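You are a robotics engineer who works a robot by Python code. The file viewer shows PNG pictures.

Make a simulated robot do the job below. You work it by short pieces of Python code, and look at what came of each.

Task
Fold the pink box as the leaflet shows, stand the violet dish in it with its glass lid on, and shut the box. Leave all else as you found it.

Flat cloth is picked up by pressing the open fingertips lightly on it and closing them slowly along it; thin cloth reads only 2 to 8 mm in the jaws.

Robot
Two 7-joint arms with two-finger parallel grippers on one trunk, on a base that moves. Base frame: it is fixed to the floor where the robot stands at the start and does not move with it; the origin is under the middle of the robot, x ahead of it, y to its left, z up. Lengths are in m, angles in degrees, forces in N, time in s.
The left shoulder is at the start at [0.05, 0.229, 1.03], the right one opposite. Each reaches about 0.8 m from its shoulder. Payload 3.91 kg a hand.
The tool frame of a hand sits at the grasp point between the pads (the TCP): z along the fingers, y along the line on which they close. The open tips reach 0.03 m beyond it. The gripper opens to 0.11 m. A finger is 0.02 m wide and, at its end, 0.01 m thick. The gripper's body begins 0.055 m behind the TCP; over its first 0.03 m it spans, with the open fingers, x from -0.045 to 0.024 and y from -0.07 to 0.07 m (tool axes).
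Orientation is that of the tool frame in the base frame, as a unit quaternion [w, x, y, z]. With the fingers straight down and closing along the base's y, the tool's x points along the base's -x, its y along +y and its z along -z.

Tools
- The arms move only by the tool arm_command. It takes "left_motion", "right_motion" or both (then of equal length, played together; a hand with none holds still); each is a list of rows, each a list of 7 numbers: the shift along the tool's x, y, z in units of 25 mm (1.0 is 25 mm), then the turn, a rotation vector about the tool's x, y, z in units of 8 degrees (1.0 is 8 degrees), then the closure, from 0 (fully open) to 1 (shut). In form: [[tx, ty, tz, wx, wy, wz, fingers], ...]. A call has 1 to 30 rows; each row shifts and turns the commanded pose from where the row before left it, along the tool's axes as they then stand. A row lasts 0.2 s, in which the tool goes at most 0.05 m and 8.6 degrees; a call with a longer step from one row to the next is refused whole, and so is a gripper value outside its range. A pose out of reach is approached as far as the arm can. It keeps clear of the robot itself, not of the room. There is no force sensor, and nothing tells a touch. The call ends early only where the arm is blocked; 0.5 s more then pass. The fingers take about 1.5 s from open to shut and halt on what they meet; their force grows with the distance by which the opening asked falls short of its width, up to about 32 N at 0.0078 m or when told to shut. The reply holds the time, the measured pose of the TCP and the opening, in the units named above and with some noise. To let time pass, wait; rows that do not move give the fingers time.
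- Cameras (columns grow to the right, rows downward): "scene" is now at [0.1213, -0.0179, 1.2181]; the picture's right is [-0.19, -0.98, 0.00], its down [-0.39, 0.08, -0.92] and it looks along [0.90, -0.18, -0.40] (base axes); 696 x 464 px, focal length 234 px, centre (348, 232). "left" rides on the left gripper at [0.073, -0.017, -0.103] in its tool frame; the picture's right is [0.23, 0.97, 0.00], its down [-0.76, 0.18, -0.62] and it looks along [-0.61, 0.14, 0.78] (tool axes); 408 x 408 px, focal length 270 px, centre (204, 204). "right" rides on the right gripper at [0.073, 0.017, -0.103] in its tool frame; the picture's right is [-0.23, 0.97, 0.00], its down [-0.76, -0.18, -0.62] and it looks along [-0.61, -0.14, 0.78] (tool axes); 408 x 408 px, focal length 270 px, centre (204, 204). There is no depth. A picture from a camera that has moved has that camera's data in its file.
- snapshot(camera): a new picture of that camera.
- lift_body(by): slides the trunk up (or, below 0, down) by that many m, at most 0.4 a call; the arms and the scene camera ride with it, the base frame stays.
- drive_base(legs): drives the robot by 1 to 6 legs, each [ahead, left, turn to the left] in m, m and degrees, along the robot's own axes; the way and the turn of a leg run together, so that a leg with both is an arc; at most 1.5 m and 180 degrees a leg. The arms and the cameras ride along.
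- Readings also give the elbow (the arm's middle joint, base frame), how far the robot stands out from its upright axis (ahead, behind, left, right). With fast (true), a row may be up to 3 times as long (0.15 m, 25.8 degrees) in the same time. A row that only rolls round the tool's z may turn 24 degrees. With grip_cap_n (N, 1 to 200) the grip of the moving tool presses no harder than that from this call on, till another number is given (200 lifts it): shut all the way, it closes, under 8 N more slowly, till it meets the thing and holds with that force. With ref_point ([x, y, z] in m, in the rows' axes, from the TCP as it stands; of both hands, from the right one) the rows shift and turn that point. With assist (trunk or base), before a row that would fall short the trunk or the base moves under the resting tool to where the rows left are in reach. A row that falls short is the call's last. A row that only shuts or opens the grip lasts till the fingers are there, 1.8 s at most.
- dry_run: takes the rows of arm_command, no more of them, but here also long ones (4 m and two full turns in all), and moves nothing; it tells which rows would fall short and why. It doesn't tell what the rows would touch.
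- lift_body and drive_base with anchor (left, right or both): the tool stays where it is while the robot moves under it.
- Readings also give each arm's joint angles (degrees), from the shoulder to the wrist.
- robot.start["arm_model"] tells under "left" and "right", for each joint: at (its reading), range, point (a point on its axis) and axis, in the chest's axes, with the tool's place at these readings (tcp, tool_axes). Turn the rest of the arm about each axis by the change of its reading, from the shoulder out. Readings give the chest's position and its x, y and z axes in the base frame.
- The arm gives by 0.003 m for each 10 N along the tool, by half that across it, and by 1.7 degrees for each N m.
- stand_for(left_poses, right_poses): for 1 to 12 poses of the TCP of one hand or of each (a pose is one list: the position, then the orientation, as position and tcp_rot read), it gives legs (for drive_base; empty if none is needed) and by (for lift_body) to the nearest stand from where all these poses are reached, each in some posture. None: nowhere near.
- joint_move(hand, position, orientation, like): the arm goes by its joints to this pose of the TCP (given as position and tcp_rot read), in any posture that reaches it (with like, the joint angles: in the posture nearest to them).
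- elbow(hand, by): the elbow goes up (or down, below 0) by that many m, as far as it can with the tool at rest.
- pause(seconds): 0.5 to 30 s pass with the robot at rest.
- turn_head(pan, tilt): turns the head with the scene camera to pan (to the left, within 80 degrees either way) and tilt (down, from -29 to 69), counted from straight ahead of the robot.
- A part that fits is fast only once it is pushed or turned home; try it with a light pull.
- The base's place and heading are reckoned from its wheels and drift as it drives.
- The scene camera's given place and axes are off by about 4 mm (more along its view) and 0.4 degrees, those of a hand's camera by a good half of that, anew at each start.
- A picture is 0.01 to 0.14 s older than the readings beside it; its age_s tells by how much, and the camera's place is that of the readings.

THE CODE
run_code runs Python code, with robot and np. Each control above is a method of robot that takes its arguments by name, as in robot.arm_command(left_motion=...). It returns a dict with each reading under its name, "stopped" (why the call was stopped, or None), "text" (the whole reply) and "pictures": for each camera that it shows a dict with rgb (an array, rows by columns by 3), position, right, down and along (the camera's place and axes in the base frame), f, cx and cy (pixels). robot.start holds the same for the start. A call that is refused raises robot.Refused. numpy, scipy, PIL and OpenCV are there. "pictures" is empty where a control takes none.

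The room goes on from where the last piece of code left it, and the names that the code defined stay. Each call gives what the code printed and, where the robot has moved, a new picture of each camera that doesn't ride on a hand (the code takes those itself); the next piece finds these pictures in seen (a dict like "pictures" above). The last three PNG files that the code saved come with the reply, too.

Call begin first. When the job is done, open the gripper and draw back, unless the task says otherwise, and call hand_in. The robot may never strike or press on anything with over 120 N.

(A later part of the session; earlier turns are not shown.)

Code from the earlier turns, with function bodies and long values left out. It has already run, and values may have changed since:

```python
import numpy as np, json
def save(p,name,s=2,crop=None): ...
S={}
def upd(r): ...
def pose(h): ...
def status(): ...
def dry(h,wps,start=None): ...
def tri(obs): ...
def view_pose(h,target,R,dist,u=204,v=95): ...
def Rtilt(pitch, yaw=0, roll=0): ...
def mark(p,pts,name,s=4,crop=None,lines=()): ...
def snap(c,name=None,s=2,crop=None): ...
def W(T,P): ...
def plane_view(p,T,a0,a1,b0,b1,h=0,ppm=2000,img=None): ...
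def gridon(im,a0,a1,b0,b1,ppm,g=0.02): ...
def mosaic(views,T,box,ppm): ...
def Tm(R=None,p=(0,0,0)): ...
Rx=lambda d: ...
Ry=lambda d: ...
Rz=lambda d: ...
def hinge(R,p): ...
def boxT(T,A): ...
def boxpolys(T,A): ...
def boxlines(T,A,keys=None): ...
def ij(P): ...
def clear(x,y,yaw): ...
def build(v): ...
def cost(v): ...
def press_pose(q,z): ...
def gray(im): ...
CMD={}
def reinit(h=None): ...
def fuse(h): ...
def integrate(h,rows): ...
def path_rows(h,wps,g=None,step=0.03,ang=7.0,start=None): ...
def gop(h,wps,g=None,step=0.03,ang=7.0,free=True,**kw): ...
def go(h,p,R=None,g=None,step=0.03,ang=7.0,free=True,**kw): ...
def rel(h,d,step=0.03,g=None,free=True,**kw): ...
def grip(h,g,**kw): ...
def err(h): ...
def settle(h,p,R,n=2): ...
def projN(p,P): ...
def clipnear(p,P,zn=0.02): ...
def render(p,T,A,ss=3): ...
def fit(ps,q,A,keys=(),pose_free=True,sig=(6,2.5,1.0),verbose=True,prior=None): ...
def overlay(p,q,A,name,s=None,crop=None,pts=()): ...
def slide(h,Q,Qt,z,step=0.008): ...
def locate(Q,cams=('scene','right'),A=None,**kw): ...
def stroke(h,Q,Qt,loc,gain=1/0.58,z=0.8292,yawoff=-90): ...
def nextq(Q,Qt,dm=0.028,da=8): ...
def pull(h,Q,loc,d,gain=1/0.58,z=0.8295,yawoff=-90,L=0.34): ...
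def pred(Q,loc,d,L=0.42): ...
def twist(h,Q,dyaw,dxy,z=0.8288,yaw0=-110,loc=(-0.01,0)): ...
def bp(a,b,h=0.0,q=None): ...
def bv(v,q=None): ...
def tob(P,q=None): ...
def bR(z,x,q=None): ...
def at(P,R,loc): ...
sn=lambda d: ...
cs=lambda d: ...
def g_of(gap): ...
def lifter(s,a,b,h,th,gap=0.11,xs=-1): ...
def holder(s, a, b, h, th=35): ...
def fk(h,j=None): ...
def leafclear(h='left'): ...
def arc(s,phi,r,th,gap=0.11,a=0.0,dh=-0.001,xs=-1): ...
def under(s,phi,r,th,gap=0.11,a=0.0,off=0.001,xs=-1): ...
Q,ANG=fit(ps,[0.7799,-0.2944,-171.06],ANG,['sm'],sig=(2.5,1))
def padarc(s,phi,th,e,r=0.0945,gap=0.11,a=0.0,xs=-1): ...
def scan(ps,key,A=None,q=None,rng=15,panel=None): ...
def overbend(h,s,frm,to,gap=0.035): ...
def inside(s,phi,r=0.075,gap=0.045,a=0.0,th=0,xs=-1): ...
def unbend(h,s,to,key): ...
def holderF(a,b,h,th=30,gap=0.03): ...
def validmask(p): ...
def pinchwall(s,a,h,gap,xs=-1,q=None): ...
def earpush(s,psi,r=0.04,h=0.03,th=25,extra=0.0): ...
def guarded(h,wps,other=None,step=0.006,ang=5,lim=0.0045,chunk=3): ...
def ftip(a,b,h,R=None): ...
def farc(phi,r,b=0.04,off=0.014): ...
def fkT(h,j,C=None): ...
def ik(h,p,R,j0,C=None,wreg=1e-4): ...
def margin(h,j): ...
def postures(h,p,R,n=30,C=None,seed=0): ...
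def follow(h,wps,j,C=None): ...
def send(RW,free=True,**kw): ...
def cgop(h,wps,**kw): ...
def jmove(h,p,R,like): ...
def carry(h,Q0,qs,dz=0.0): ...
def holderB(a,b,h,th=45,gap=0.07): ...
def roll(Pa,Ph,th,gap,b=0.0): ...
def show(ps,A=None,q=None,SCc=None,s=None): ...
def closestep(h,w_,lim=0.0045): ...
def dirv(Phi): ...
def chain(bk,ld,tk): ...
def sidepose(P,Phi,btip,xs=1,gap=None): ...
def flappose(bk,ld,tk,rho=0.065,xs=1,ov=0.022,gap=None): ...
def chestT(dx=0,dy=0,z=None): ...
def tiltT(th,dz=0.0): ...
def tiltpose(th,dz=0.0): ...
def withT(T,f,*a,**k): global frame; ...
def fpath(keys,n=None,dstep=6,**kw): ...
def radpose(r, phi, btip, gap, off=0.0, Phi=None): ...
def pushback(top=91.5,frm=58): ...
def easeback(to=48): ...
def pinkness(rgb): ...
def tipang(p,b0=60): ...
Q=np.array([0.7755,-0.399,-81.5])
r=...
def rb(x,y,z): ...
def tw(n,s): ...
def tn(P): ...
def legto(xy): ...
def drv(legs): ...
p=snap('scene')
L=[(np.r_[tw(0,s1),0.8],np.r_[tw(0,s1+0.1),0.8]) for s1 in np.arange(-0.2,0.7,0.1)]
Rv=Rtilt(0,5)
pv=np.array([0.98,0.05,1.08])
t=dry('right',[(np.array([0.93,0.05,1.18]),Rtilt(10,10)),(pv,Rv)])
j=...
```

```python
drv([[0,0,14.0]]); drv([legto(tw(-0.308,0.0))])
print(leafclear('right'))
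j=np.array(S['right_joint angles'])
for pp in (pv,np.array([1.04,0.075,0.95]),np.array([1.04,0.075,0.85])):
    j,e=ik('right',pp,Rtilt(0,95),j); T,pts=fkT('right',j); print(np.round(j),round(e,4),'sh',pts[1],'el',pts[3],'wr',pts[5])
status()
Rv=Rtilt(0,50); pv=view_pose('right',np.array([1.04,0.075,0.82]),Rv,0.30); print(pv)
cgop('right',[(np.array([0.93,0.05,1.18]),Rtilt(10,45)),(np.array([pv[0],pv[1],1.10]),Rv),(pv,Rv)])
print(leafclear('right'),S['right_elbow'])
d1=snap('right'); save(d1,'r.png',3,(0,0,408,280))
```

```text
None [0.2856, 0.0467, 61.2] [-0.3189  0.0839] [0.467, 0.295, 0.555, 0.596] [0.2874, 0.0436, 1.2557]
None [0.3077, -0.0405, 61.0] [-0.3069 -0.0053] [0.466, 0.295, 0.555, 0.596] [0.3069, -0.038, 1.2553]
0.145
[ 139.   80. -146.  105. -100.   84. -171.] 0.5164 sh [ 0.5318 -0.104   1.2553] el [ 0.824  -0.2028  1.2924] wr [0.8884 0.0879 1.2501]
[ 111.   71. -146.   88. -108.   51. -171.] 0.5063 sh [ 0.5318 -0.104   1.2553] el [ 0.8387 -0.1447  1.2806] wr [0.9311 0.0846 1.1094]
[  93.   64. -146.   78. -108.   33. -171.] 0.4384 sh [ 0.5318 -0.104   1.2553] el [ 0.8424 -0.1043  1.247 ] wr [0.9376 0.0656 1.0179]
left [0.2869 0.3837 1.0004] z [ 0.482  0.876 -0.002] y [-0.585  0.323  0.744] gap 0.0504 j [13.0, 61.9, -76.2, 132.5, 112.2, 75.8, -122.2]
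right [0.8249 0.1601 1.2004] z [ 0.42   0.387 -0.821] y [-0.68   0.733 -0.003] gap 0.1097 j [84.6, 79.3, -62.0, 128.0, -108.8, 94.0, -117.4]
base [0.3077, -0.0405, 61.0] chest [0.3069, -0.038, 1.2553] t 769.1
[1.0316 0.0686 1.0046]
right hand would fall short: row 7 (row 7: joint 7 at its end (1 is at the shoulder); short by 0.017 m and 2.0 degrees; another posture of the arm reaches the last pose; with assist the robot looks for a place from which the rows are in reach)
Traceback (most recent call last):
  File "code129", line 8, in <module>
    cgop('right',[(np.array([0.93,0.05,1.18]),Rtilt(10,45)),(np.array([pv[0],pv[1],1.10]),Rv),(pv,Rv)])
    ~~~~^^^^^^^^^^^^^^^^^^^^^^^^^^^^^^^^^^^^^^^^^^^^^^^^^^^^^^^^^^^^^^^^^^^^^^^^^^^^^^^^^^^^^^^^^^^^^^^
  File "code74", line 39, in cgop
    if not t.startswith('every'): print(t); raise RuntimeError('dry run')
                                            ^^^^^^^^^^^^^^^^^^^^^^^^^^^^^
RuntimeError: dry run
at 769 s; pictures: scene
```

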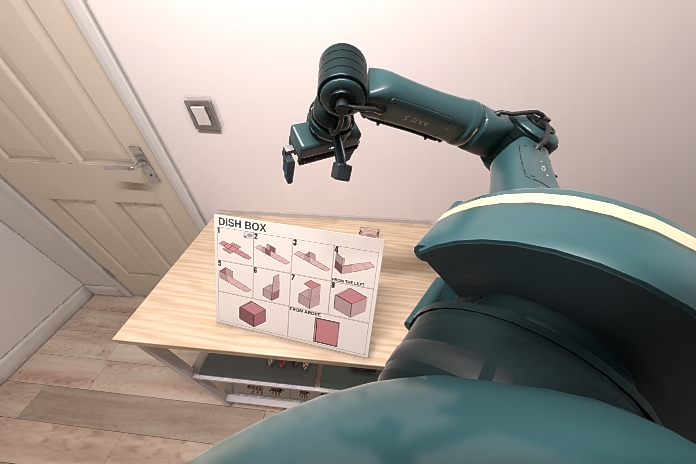

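```python
DP=np.array([1.04,0.075,0.82])
Rv=Rtilt(0,0); pv=view_pose('right',DP,Rv,0.28); print(pv)
cgop('right',[(np.array([0.93,0.05,1.18]),Rtilt(10,10)),(np.array([pv[0],pv[1],1.10]),Rv),(pv,Rv)])
print(leafclear('right'),S['right_elbow'])
d1=snap('right'); save(d1,'r.png',3,(0,0,408,280))
Rv=Rtilt(0,-85); pv=view_pose('right',DP,Rv,0.26); print(pv)
cgop('right',[(pv,Rv)])
print(leafclear('right'),S['right_elbow'])
d2=snap('right'); save(d2,'r2.png',3,(0,0,408,280)); status()
```

```text
[1.0353 0.076  0.9854]
0.205 [0.8362, -0.1468, 1.2145]
[1.0398 0.0742 0.9662]
0.196 [0.836, -0.1425, 1.203]
left [0.2868 0.3837 1.0002] z [ 0.482  0.876 -0.002] y [-0.585  0.323  0.744] gap 0.0504 j [13.2, 62.3, -76.0, 133.3, 112.7, 75.9, -122.7]
right [1.0397 0.0732 0.9651] z [ 0.001  0.004 -1.   ] y [0.997 0.081 0.002] gap 0.1097 j [64.7, 70.6, -72.1, 60.9, -94.1, 80.5, -44.1]
base [0.3078, -0.0409, 61.0] chest [0.3069, -0.0383, 1.2503] t 775.5
at 775 s; pictures: scene, r.png, r2.png
```

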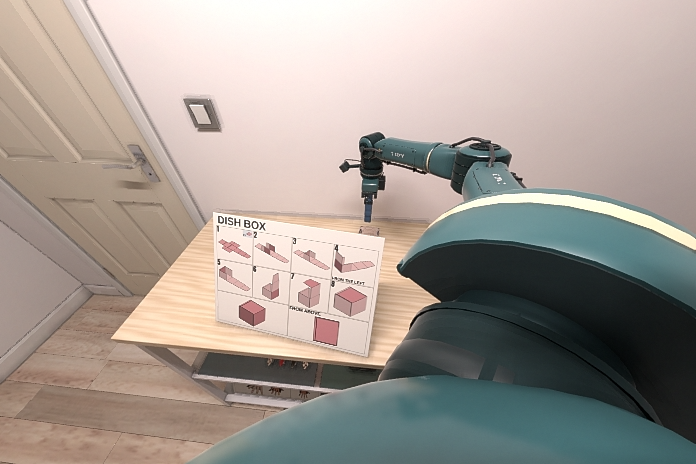

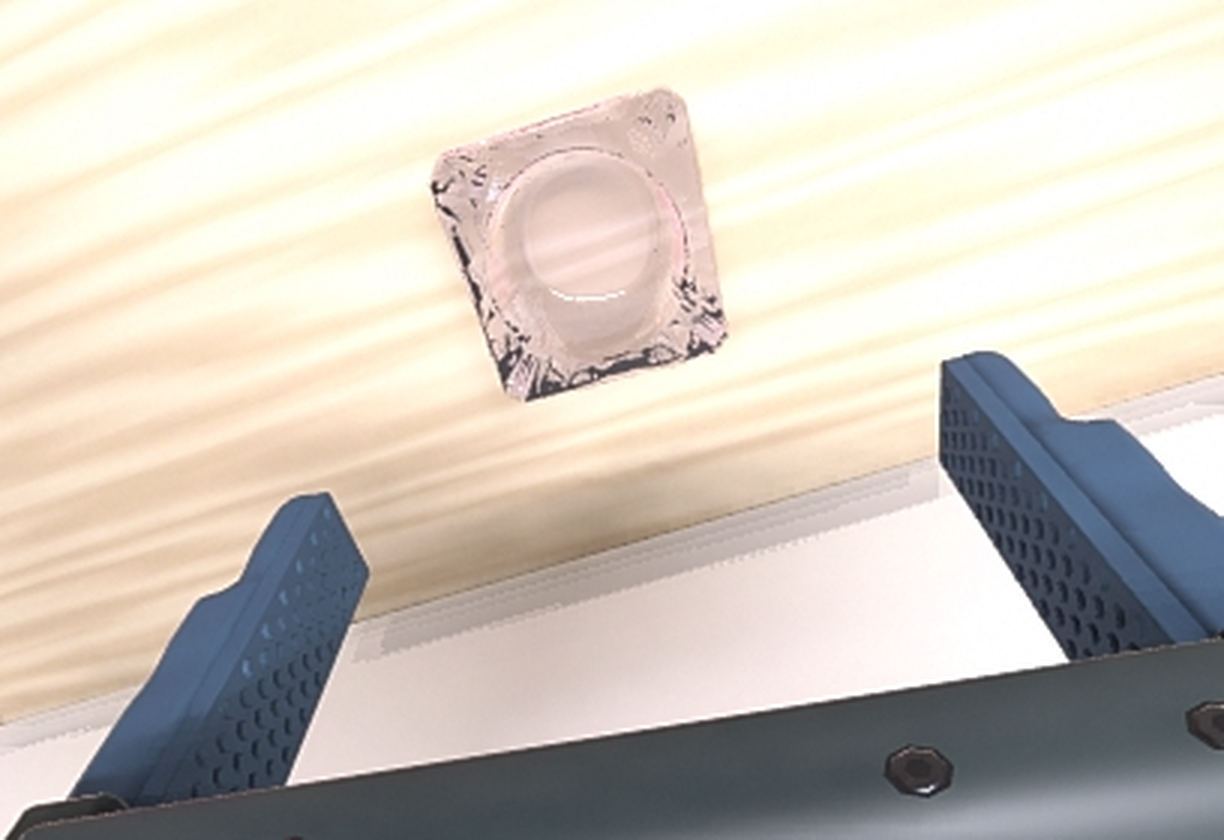

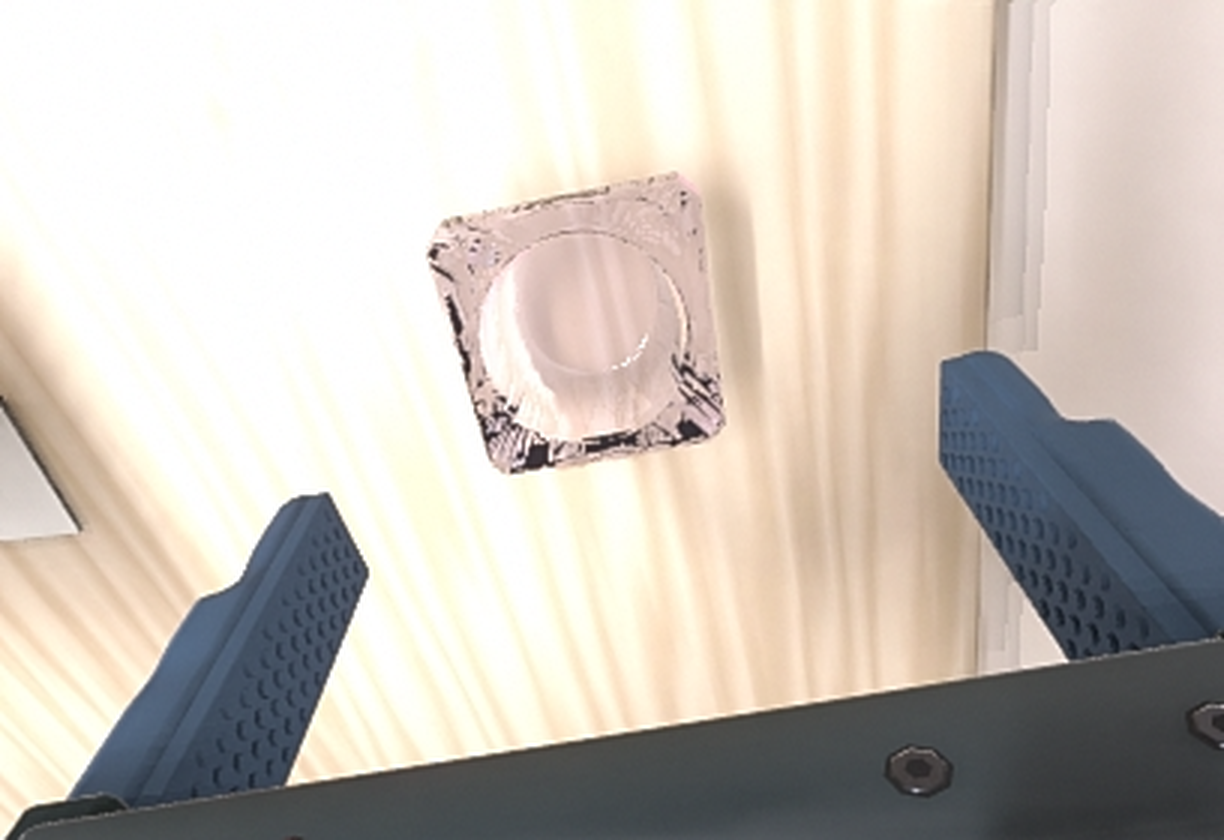

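```python
c1=[(428,160),(678,80),(733,343),(512,406)]; c2=[(497,479),(425,226),(692,165),(728,433)]
for a,b in zip(c1,c2): print(tri([(d1,a[0]/3,a[1]/3),(d2,b[0]/3,b[1]/3)]))
wps=[(np.array([0.99,0.0,1.0]),Rtilt(0,-130)),(np.array([0.97,-0.04,1.0]),Rtilt(0,-200)),(np.array([0.98,-0.05,0.98]),Rtilt(0,-265))]
Rv=Rtilt(50,-268); pv=view_pose('right',DP,Rv,0.24,v=100); print(pv)
print(dry('right',wps+[(pv+[0,0,0.03],Rv)]))
for m,j,el in postures('right',pv+[0,0,0.03],Rv,n=16)[:5]: print(round(m),np.round(j),el)
```

```text
(array([0.9922, 0.0294, 0.8428]), [array([-1. ,  1.7]), array([-1.2, -1.1])])
(array([0.9892, 0.1003, 0.8334]), [array([ 0.3, -0.3]), array([0.3, 0.3])])
(array([1.061 , 0.1054, 0.8378]), [array([ 0.6, -0.6]), array([0.6, 0.8])])
(array([1.0662, 0.0307, 0.8375]), [array([ 0.2, -0.4]), array([0.3, 0.4])])
[ 1.044  -0.0196  0.9031]
every row is in reach
55 [ 31.  88. -75.  57.  -0.  54.  69.] [ 0.8126 -0.2352  1.2272]
55 [ 21.  88. -65.  57.  -1.  55.  69.] [ 0.812  -0.2362  1.2259]
55 [ 31.  88. -75.  57.  -0.  55.  69.] [ 0.8126 -0.2352  1.2271]
55 [ 34.  88. -78.  57.  -0.  55.  69.] [ 0.8128 -0.2348  1.2275]
55 [ 30.  88. -74.  57.  -1.  55.  69.] [ 0.8125 -0.2353  1.227 ]
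at 775 s; pictures: scene
```

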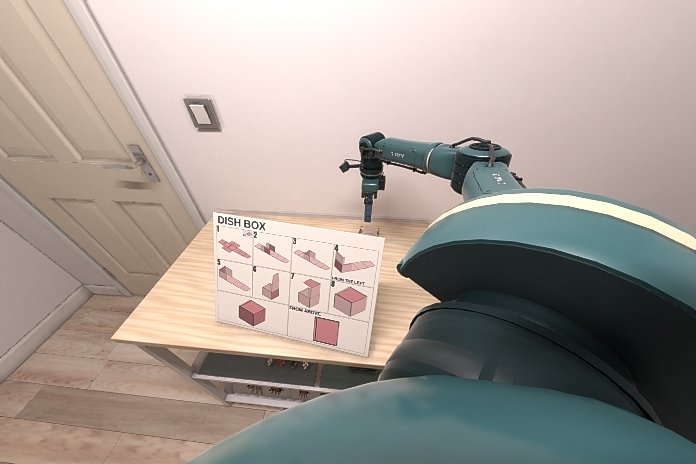

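```python
DC=np.array([1.027,0.0665]);DY=2.5
Rv=Rtilt(60,DY+90)
cgop('right',wps,ang=8)
cgop('right',[(np.array([1.02,-0.06,0.95]),Rtilt(35,DY+90)),(np.array([1.02,-0.05,0.87]),Rv)])
print(leafclear('right'),S['right_elbow'])
d3=snap('right'); 
pts=[np.r_[DC+Rz(DY)[:2,:2]@np.array([a,b])*0.0365,z] for a in(-1,1) for b in(-1,1) for z in(0.838,0.80)]
mark(d3,pts,'r.png',6,(110,50,310,190)); status()
```

```text
0.228 [0.8179, -0.2043, 1.1775]
left [0.2868 0.3837 1.0003] z [ 0.482  0.876 -0.002] y [-0.585  0.323  0.744] gap 0.0504 j [13.4, 62.7, -75.8, 134.3, 113.3, 76.0, -123.3]
right [ 1.0213 -0.051   0.8688] z [-0.043  0.865 -0.501] y [-0.999 -0.049  0.001] gap 0.1097 j [42.6, 77.2, -114.4, 42.3, 37.8, 70.1, 44.7]
base [0.3078, -0.0409, 61.0] chest [0.3057, -0.0398, 1.2458] t 783.1
at 783 s; pictures: scene, r.png
```

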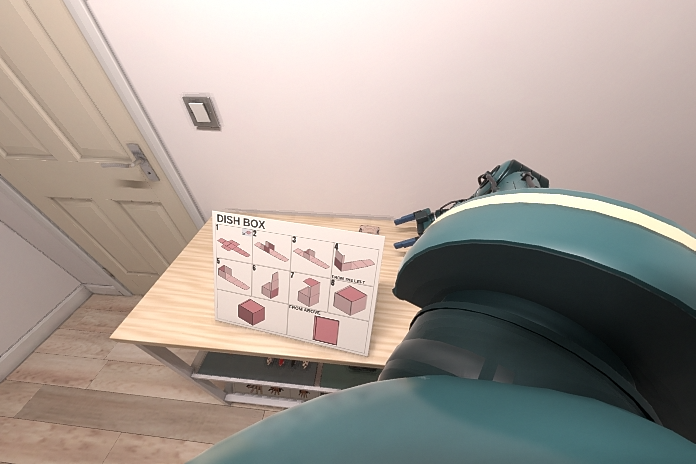

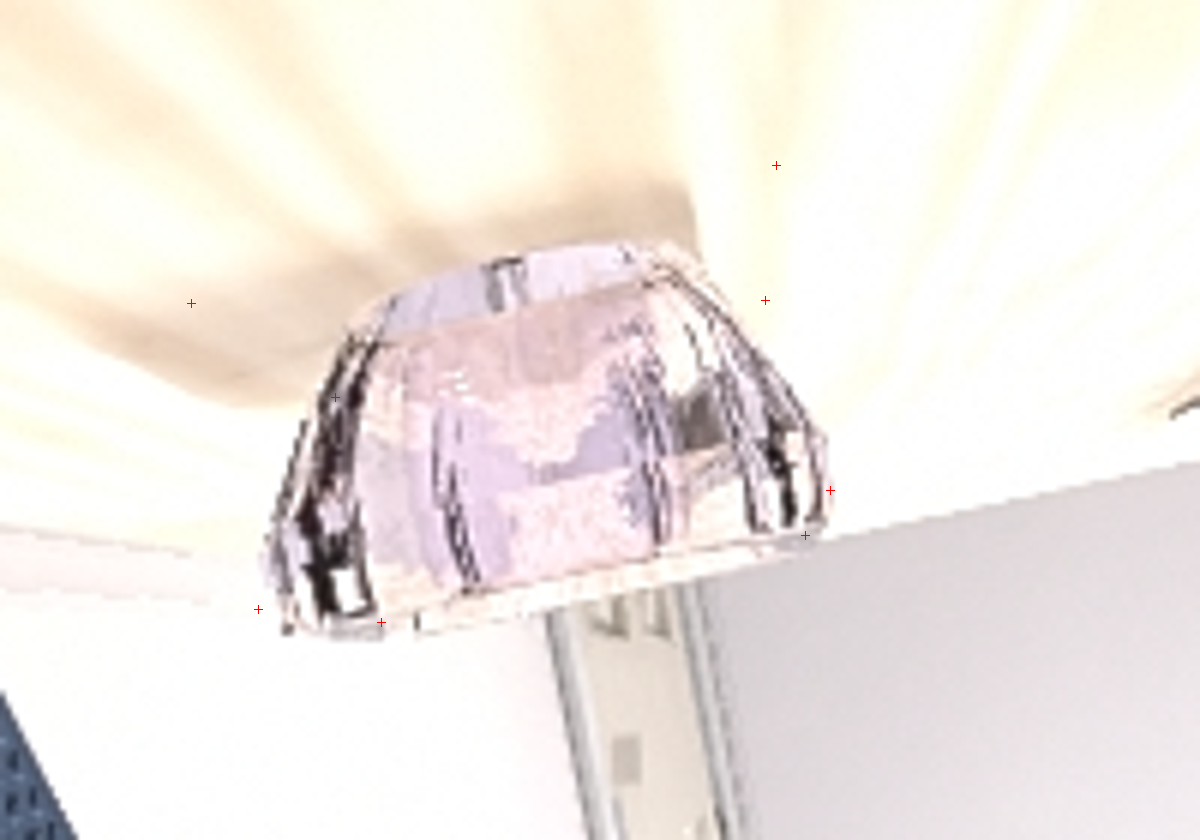

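```python
Rg=Rtilt(0,DY+90)
cgop('right',[(np.array([1.02,-0.05,0.94]),Rtilt(35,DY+90)),(np.r_[DC,0.95],Rg)])
print(leafclear('right'),S['right_elbow'],err('right'))
cgop('right',[(np.r_[DC,0.90],Rg)],step=0.02)
d4=snap('right')
def sq(C,yaw,hw,z):
    P=[np.r_[C+Rz(yaw)[:2,:2]@np.array([a,b])*hw,z] for a,b in((-1,-1),(-1,1),(1,1),(1,-1))]
    return [(P[i],P[(i+1)%4]) for i in range(4)]
def circ(C,r,z):
    P=[np.r_[C+r*np.array([cs(t),sn(t)]),z] for t in range(0,361,15)]; return list(zip(P[:-1],P[1:]))
mark(d4,[],'r.png',3,(0,0,408,280),sq(DC,DY,0.036,0.841)+circ(DC,0.03,0.841))
mark(d1,[],'r1.png',5,(100,0,300,170),sq(DC,DY,0.036,0.841)+circ(DC,0.03,0.841))
status(); print(leafclear('right'),dry('right',[(np.r_[DC,0.848],Rg)]))
```

```text
0.197 [0.8377, -0.1525, 1.2167] (array([-0.6,  1.1,  0.9]), array([-0.2,  0.1,  0. ]))
left [0.2869 0.3836 1.0003] z [ 0.482  0.876 -0.002] y [-0.585  0.323  0.744] gap 0.0504 j [13.3, 62.5, -75.9, 133.9, 113.1, 75.9, -123.1]
right [1.0259 0.0661 0.8993] z [-0.003 -0.003 -1.   ] y [-0.999 -0.045  0.003] gap 0.1097 j [66.3, 69.5, -87.8, 60.1, -87.0, 68.7, 138.6]
base [0.3078, -0.0409, 61.0] chest [0.3064, -0.0377, 1.2483] t 786.3
0.176 every row is in reach
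at 786 s; pictures: scene, r.png, r1.png
```

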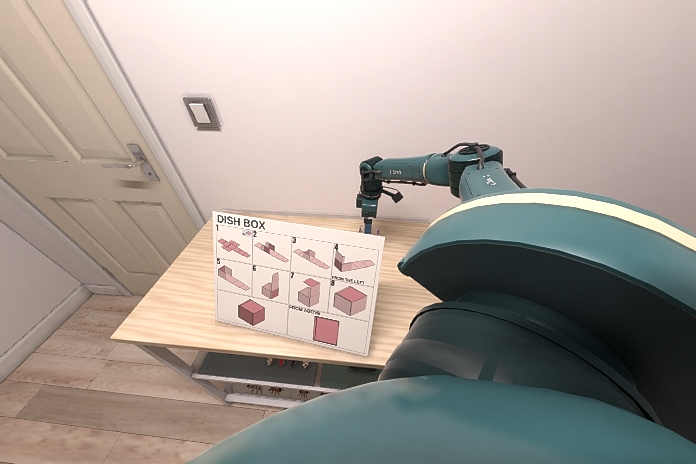

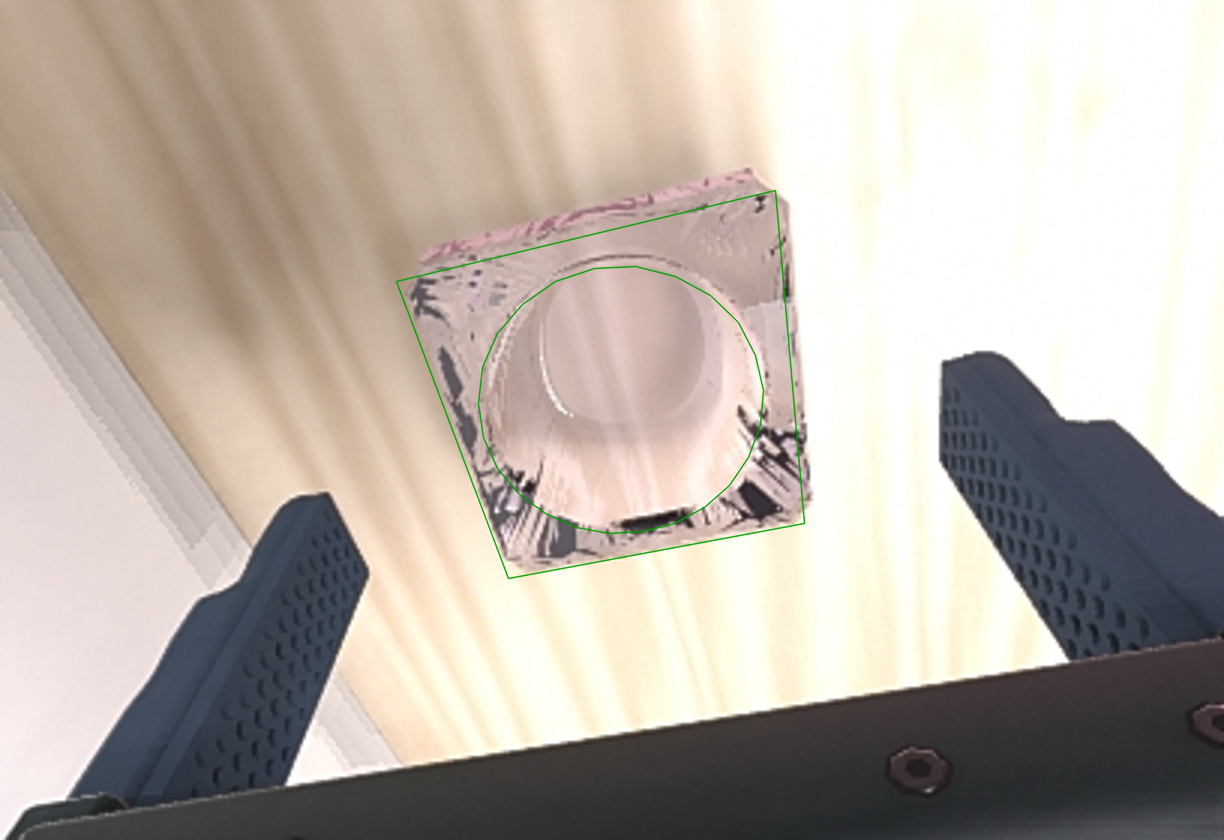

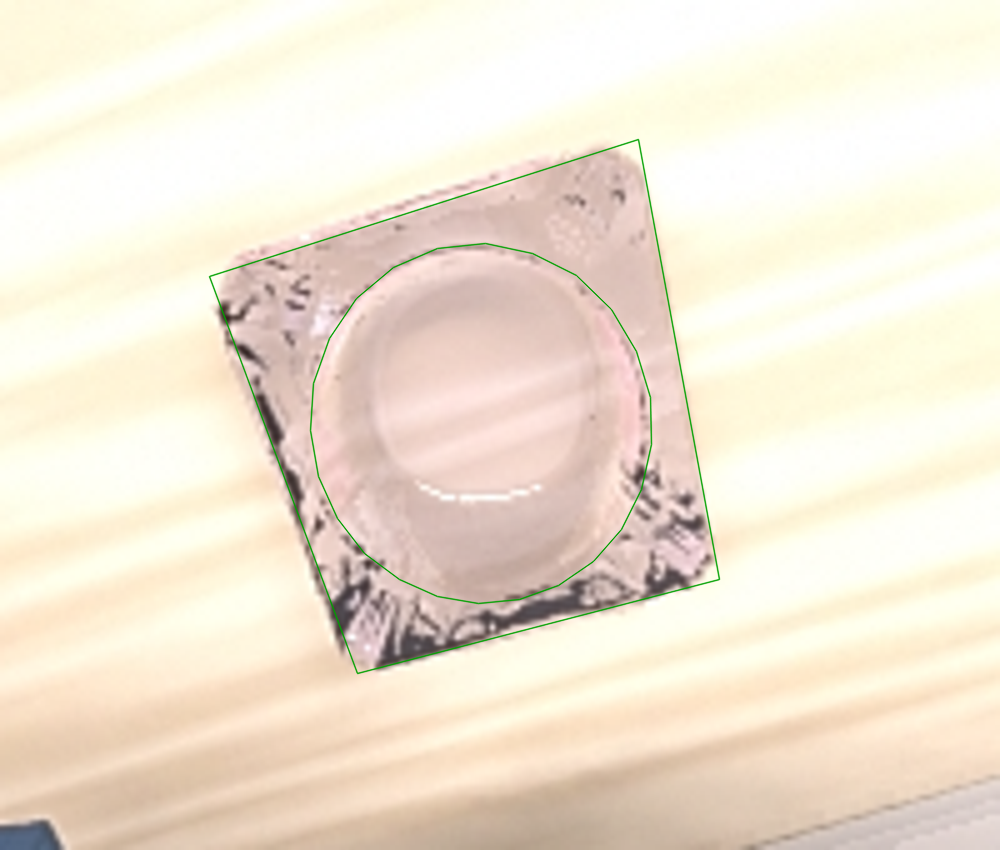

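```python
DC=np.array([1.0263,0.0655])
print(guarded('right',[(np.r_[DC,0.849],Rg)],step=0.01))
print(leafclear('right'),err('right'))
grip('right',g_of(0.085),grip_cap_n=22)
grip('right',1.0,grip_cap_n=22)
status(); d5=snap('right')
ZG=pose('right')[0][2]
cgop('right',[(np.r_[DC,0.88],Rg)],step=0.008)
d6=snap('right'); status()
save(d5,'r.png',2.5,(0,0,408,280)); save(d6,'r2.png',2.5,(0,0,408,280))
```

```text
True
0.152 (array([ 0.2,  0.5, -1.4]), array([-0.2,  0.2,  0.1]))
left [0.2868 0.3837 1.0002] z [ 0.482  0.876 -0.002] y [-0.585  0.323  0.744] gap 0.0504 j [13.3, 62.5, -75.9, 133.9, 113.1, 75.9, -123.1]
right [1.0266 0.0658 0.8474] z [ 0.    -0.003 -1.   ] y [-0.999 -0.045  0.   ] gap 0.0733 j [60.4, 64.4, -88.0, 52.4, -84.7, 62.8, 135.3]
base [0.3078, -0.0409, 61.0] chest [0.3063, -0.0377, 1.2482] t 790.1
left [0.287  0.3837 1.0002] z [ 0.482  0.876 -0.002] y [-0.585  0.323  0.744] gap 0.0504 j [13.3, 62.5, -75.9, 133.9, 113.1, 75.9, -123.1]
right [1.0284 0.0658 0.8776] z [ 0.    -0.003 -1.   ] y [-0.999 -0.045  0.   ] gap 0.0732 j [63.5, 67.7, -87.4, 57.2, -86.4, 66.3, 137.3]
base [0.3078, -0.0409, 61.0] chest [0.3066, -0.0377, 1.2482] t 791.4
at 791 s; pictures: scene, r.png, r2.png
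```

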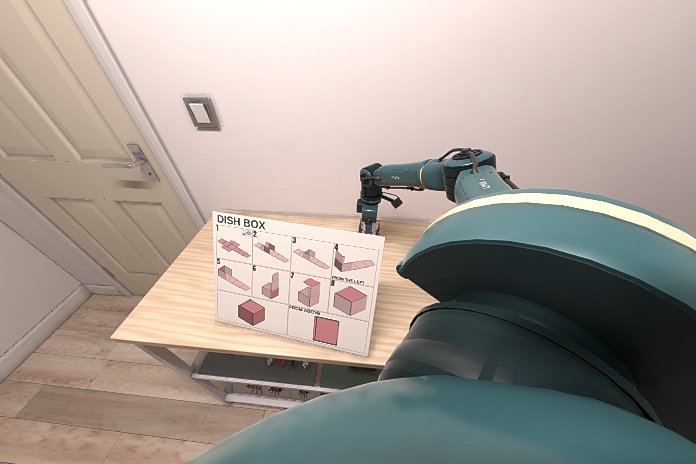

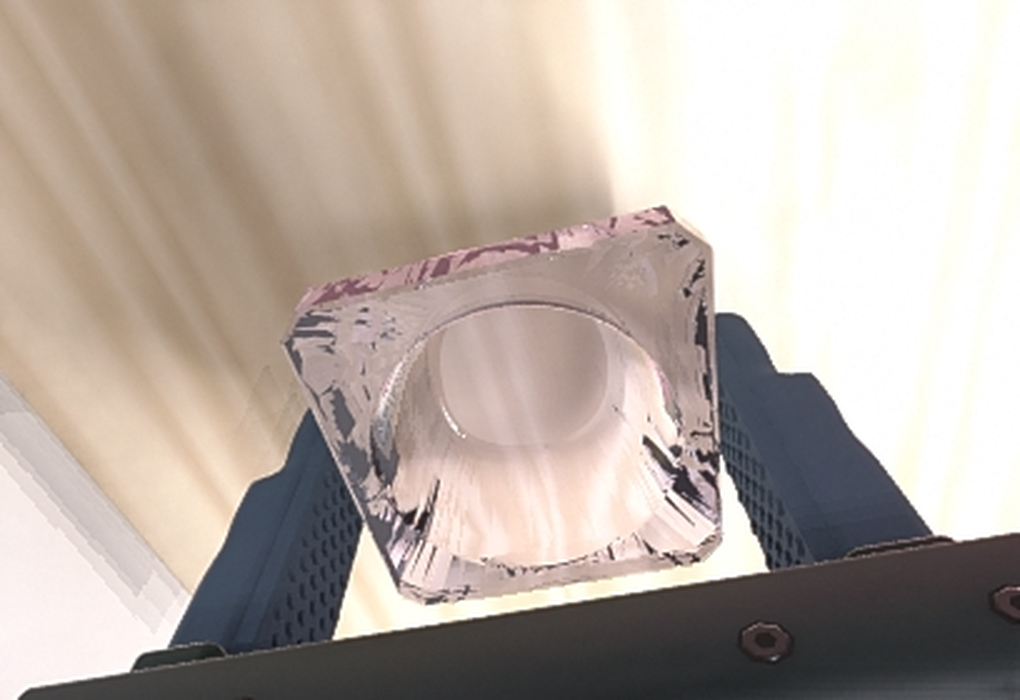

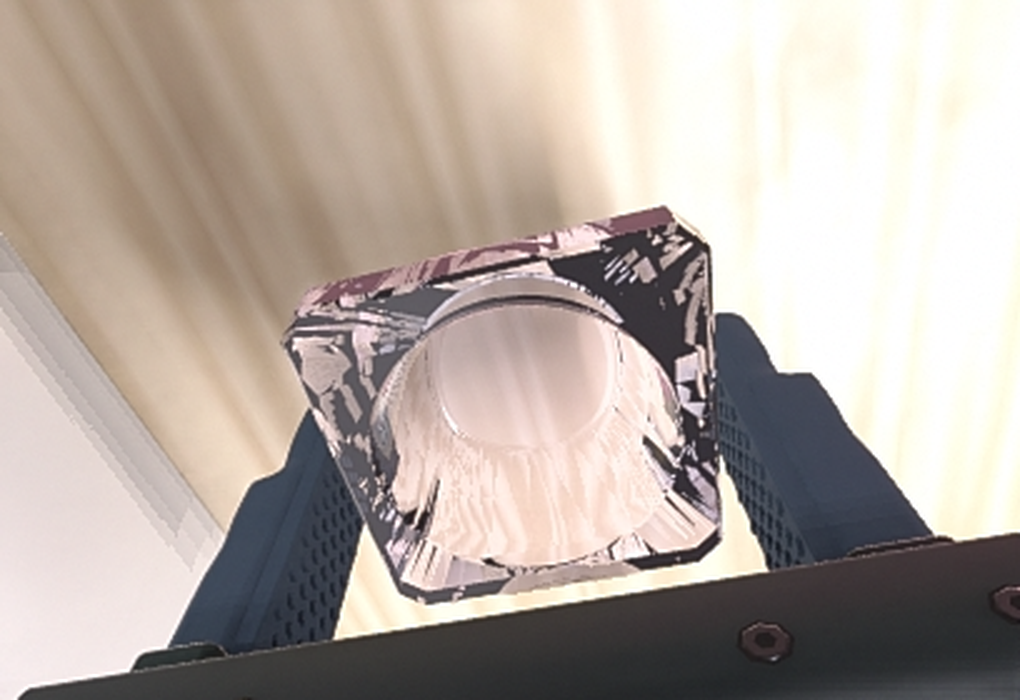

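```python
cgop('right',[(np.r_[DC,0.95],Rg),(np.array([0.96,-0.10,1.05]),Rg),(np.array([0.92,-0.12,1.16]),Rg)],step=0.02)
print(leafclear('right'))
drv([legto(tw(-0.43,-0.01))])
bh=S['robot x, y, heading'][2]
Rl=Rz(bh-8.5)@sidepose((0,0),110,0,-1)[1]
pl=rb(0.34,0.17,0.93)
jl,e=ik('left',pl,Rl,np.array([-30,10,-10,120,-50,-30,60.])); print(np.round(jl),e,fkT('left',jl)[1][3]-rb(0,0,0))
j=np.array(S['left_joint angles'])
for t in np.linspace(0,1,7):
    T,pts=fkT('left',j+(jl-j)*t); print(round(t,2),'tip',tn(W(T,(0,0,0.03))),W(T,(0,0,0.03))[2].round(2))
status()
```

```text
0.216
None [0.1835, -0.0601, 61.3] [-0.4326 -0.0105] [0.391, 0.295, 0.557, 0.637] [0.1841, -0.0597, 1.245]
[-32.  24. -29. 121. -98. -37.  83.] 0.00011475252245526993 [-0.3435  0.0883  0.9914]
0.0 tip [-0.386   0.4369] 1.0
0.17 tip [-0.3208  0.3472] 1.08
0.33 tip [-0.2901  0.2454] 1.09
0.5 tip [-0.2634  0.1936] 1.03
0.67 tip [-0.2489  0.2255] 0.95
0.83 tip [-0.2794  0.3151] 0.91
1.0 tip [-0.3575  0.3898] 0.93
left [0.1635 0.3648 1.0003] z [ 0.479  0.878 -0.   ] y [-0.587  0.32   0.744] gap 0.0504 j [13.5, 62.8, -75.7, 134.5, 113.4, 76.0, -123.5]
right [ 0.7969 -0.1404  1.1597] z [ 0. -0. -1.] y [-0.999 -0.045  0.   ] gap 0.0732 j [78.0, 115.8, -64.0, 105.3, -80.8, 103.2, 140.5]
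base [0.1835, -0.0601, 61.3] chest [0.1841, -0.0597, 1.245] t 797.9
at 798 s; pictures: scene
```

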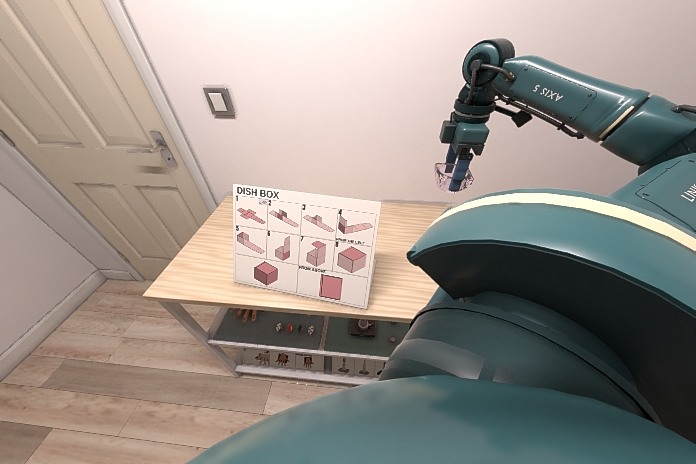

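```python
jmove('left',pl,Rl,jl)
r=upd(robot.drive_base(legs=[[0,0,-45.0]],anchor='right')); reinit(); print(r['stopped']); status()
upd(robot.turn_head(pan=-10,tilt=45))
print(tn(pose('left')[0]),tn(pose('right')[0]),S['right_elbow'])
```

```text
Traceback (most recent call last):
  File "code136", line 1, in <module>
    jmove('left',pl,Rl,jl)
    ~~~~~^^^^^^^^^^^^^^^^^
  File "code80", line 5, in jmove
    r=upd(robot.joint_move(hand=h,position=[float(x) for x in p],orientation=R2q(R),like=[float(x) for x in like]))
          ~~~~~~~~~~~~~~~~^^^^^^^^^^^^^^^^^^^^^^^^^^^^^^^^^^^^^^^^^^^^^^^^^^^^^^^^^^^^^^^^^^^^^^^^^^^^^^^^^^^^^^^^
Refused: it found no way there; nothing moved
at 798 s; pictures: scene
```

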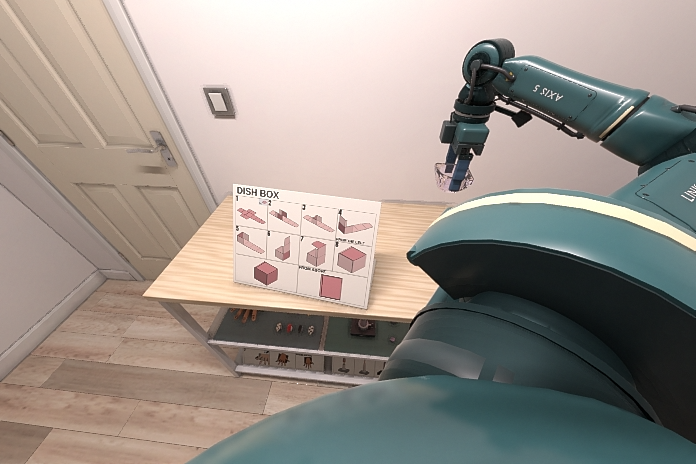

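```python
def jgo(h,j):
    T,pts=fkT(h,np.array(j,float)); return jmove(h,T[:3,3],T[:3,:3],j)
def rinv(P):
    bx,by,bh=S['robot x, y, heading']; return W(np.linalg.inv(Tm(Rz(bh),(bx,by,0))),P)
J1=[-30,18,-12,112,100,15,-100];J2=[-30,18,-12,112,-70,-15,70]
for J in (J1,J2):
    T,pts=fkT('left',np.array(J,float)); print(rinv(T[:3,3]),T[:3,2],rinv(pts[3]),rinv(pts[5]))
jgo('left',J1); jgo('left',J2); status()
```

```text
[0.3829 0.2277 0.8639] [ 0.5064  0.8404 -0.1929] [-0.0809  0.3203  0.9787] [0.1966 0.2354 0.9005]
[0.381  0.2272 0.8556] [ 0.5033  0.831  -0.2369] [-0.0809  0.3203  0.9787] [0.1966 0.2353 0.9006]
None [-30.4, 16.6, -11.1, 111.9, 98.4, 13.9, -99.2] [-0.1325, 0.0194, 0.9781]
None [-30.2, 17.7, -11.8, 112.0, -70.5, -14.7, 70.1] [-0.1351, 0.0235, 0.9782]
left [0.1673 0.3845 0.8553] z [ 0.504  0.831 -0.237] y [-0.806  0.551  0.215] gap 0.0504 j [-30.2, 17.7, -11.8, 112.0, -70.5, -14.7, 70.1]
right [ 0.7969 -0.1404  1.1593] z [-0.001 -0.001 -1.   ] y [-0.999 -0.045  0.001] gap 0.0732 j [78.0, 115.8, -64.0, 105.3, -80.8, 103.2, 140.5]
base [0.1831, -0.0602, 61.3] chest [0.1841, -0.0597, 1.2451] t 804.7
at 805 s; pictures: scene
```

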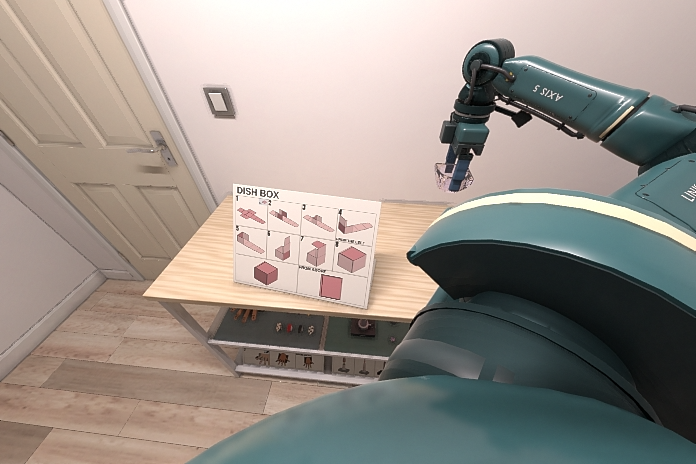

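```python
Rl=Rz(bh-8.5)@sidepose((0,0),140,0,-1)[1]
cgop('left',[(rb(0.34,0.18,0.96),Rl)])
r=upd(robot.drive_base(legs=[[0,0,-49.0]],anchor='right')); reinit(); print(r['stopped']); status()
upd(robot.turn_head(pan=-15,tilt=45))
print(tn(pose('left')[0]),tn(pose('right')[0]),S['right_elbow'])
```

```text
None
left [0.4759 0.1877 0.9605] z [ 0.977  0.213 -0.002] y [-0.136  0.63   0.765] gap 0.0504 j [-36.0, 21.2, -23.8, 127.2, -94.5, -31.5, 47.5]
right [ 0.7963 -0.1424  1.1596] z [-0.001 -0.004 -1.   ] y [-0.999 -0.042  0.002] gap 0.0732 j [87.6, 26.3, -63.6, 63.0, -104.2, 111.6, 133.4]
base [0.1835, -0.0593, 12.3] chest [0.1823, -0.0582, 1.2478] t 814.3
[-0.1137  0.2021] [ 0.1666 -0.1628] [0.5871, -0.3318, 1.2425]
at 816 s; pictures: scene
```

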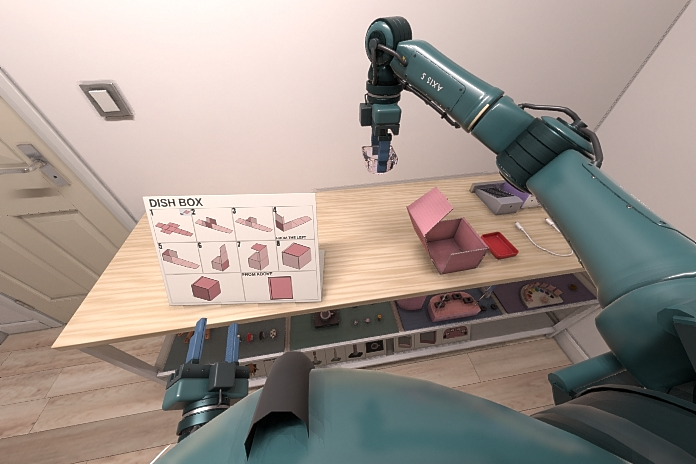

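```python
drv([legto(tw(-0.43,-0.42))]); drv([legto(tw(-0.37,-0.42))])
upd(robot.turn_head(pan=0,tilt=44))
ps=[snap(c) for c in ['scene','left','right']]
Qn,A=fit(ps[:2],Q,ANG,keys=('back','lid','tuck'))
SCB=(230,150,480,370)
show(ps,A,Qn); status()
```

```text
None [0.2323, -0.4517, 12.7] [-0.4291 -0.4051] [0.64, 0.295, 0.399, 0.423] [0.233, -0.452, 1.247]
None [0.2889, -0.4621, 12.0] [-0.3741 -0.4219] [0.641, 0.295, 0.399, 0.423] [0.2924, -0.4603, 1.248]
fit [  0.7743  -0.3972 -81.8086] {'back': 56.7, 'lid': 10.2, 'tuck': 67.8}
left [ 0.5841 -0.215   0.9603] z [ 0.977  0.211 -0.001] y [-0.136  0.631  0.764] gap 0.0504 j [-36.0, 21.2, -23.8, 127.2, -94.5, -31.5, 47.5]
right [ 0.9031 -0.5463  1.1595] z [-0.003 -0.003 -1.   ] y [-0.999 -0.037  0.003] gap 0.0732 j [87.6, 26.3, -63.6, 63.0, -104.2, 111.6, 133.4]
base [0.2893, -0.4621, 12.0] chest [0.2922, -0.4602, 1.248] t 822.2
at 822 s; pictures: scene, ms.png, mh.png
```

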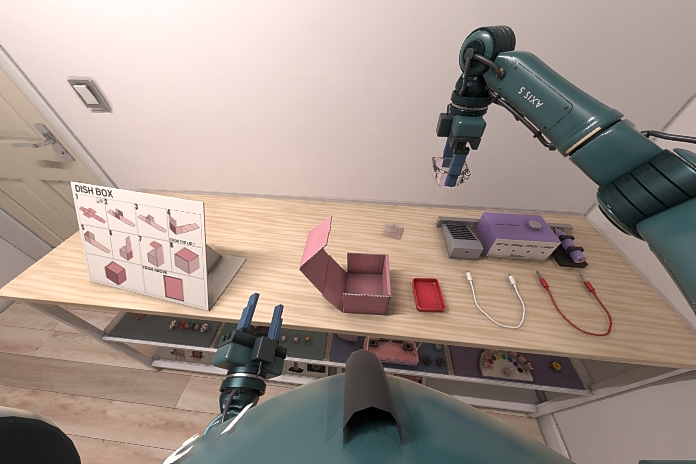

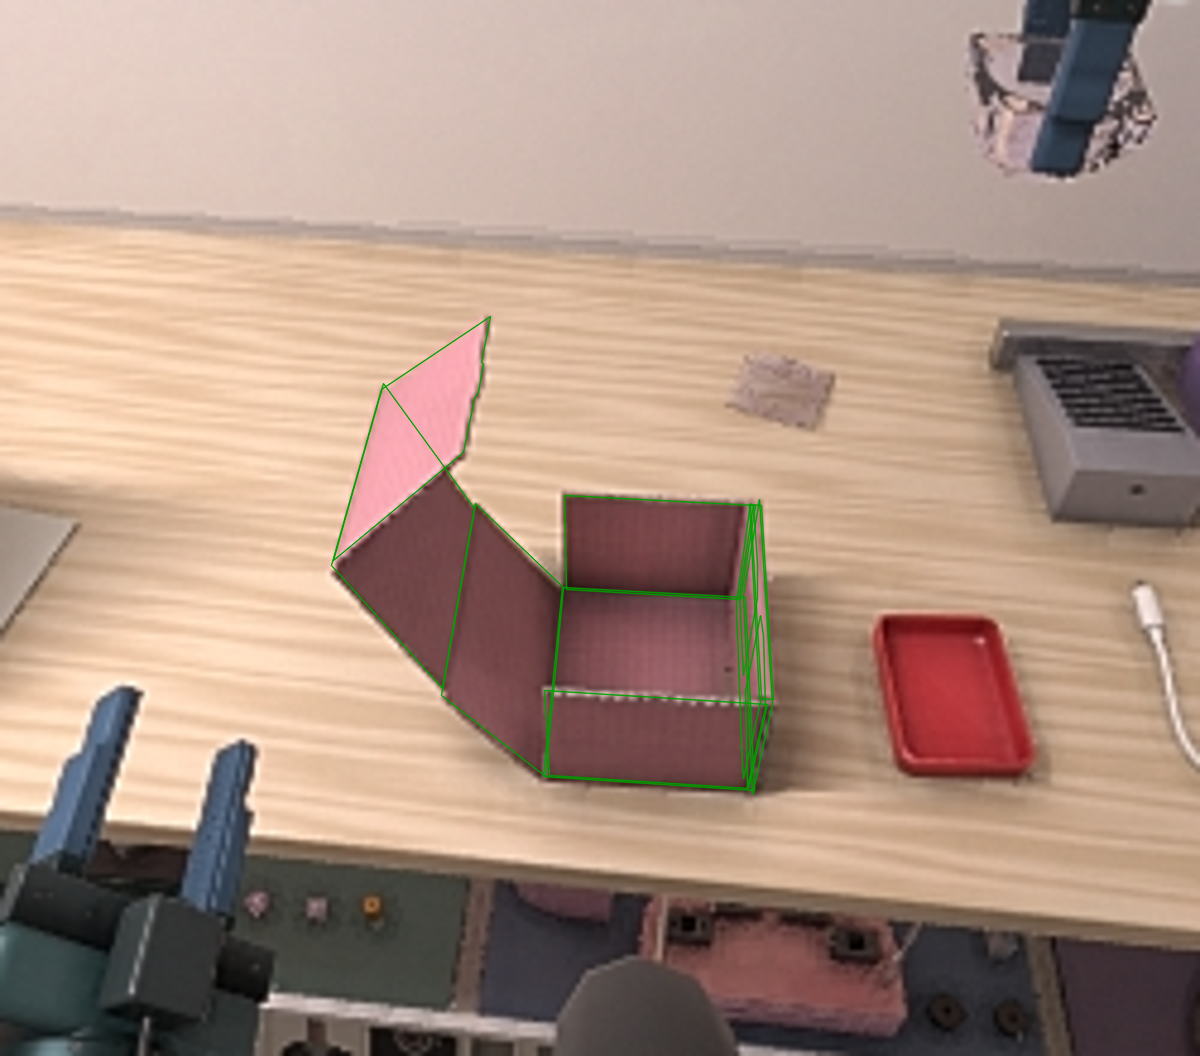

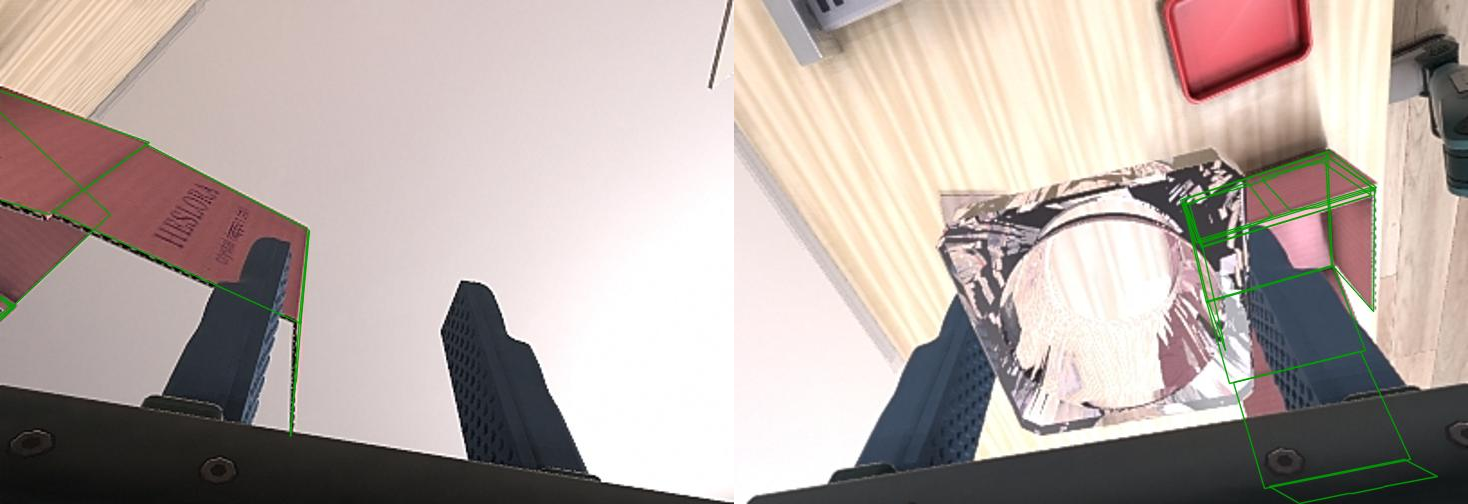

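```python
Q=Qn.copy(); ANG.update(back=56,lid=11.5,tuck=67)
Rp=Rtilt(0,Q[2]+180)
AD=-0.008
wps=[(bp(0.08,0.02,0.24),Rp),(bp(0.01,0,0.185),Rp),(bp(AD,0,0.16),Rp)]
print(dry('right',wps+[(bp(AD,0,0.047),Rp)]))
cgop('right',wps,step=0.02)
ps=[snap(c) for c in ['scene','left','right']]
show(ps); status(); print(tob(pose('right')[0]))
```

```text
every row is in reach
left [ 0.5841 -0.215   0.9603] z [ 0.977  0.211 -0.001] y [-0.136  0.631  0.764] gap 0.0504 j [-35.8, 21.3, -24.0, 126.4, -95.4, -31.8, 48.7]
right [ 0.7732 -0.3893  0.9614] z [-0.002  0.001 -1.   ] y [-0.989 -0.148  0.001] gap 0.0732 j [72.1, 15.9, -83.0, 81.3, -107.2, 89.3, 158.0]
base [0.2893, -0.4621, 12.0] chest [0.2926, -0.4614, 1.252] t 826.0
[-0.008   0.0001  0.1594]
at 826 s; pictures: scene, ms.png, mh.png
```

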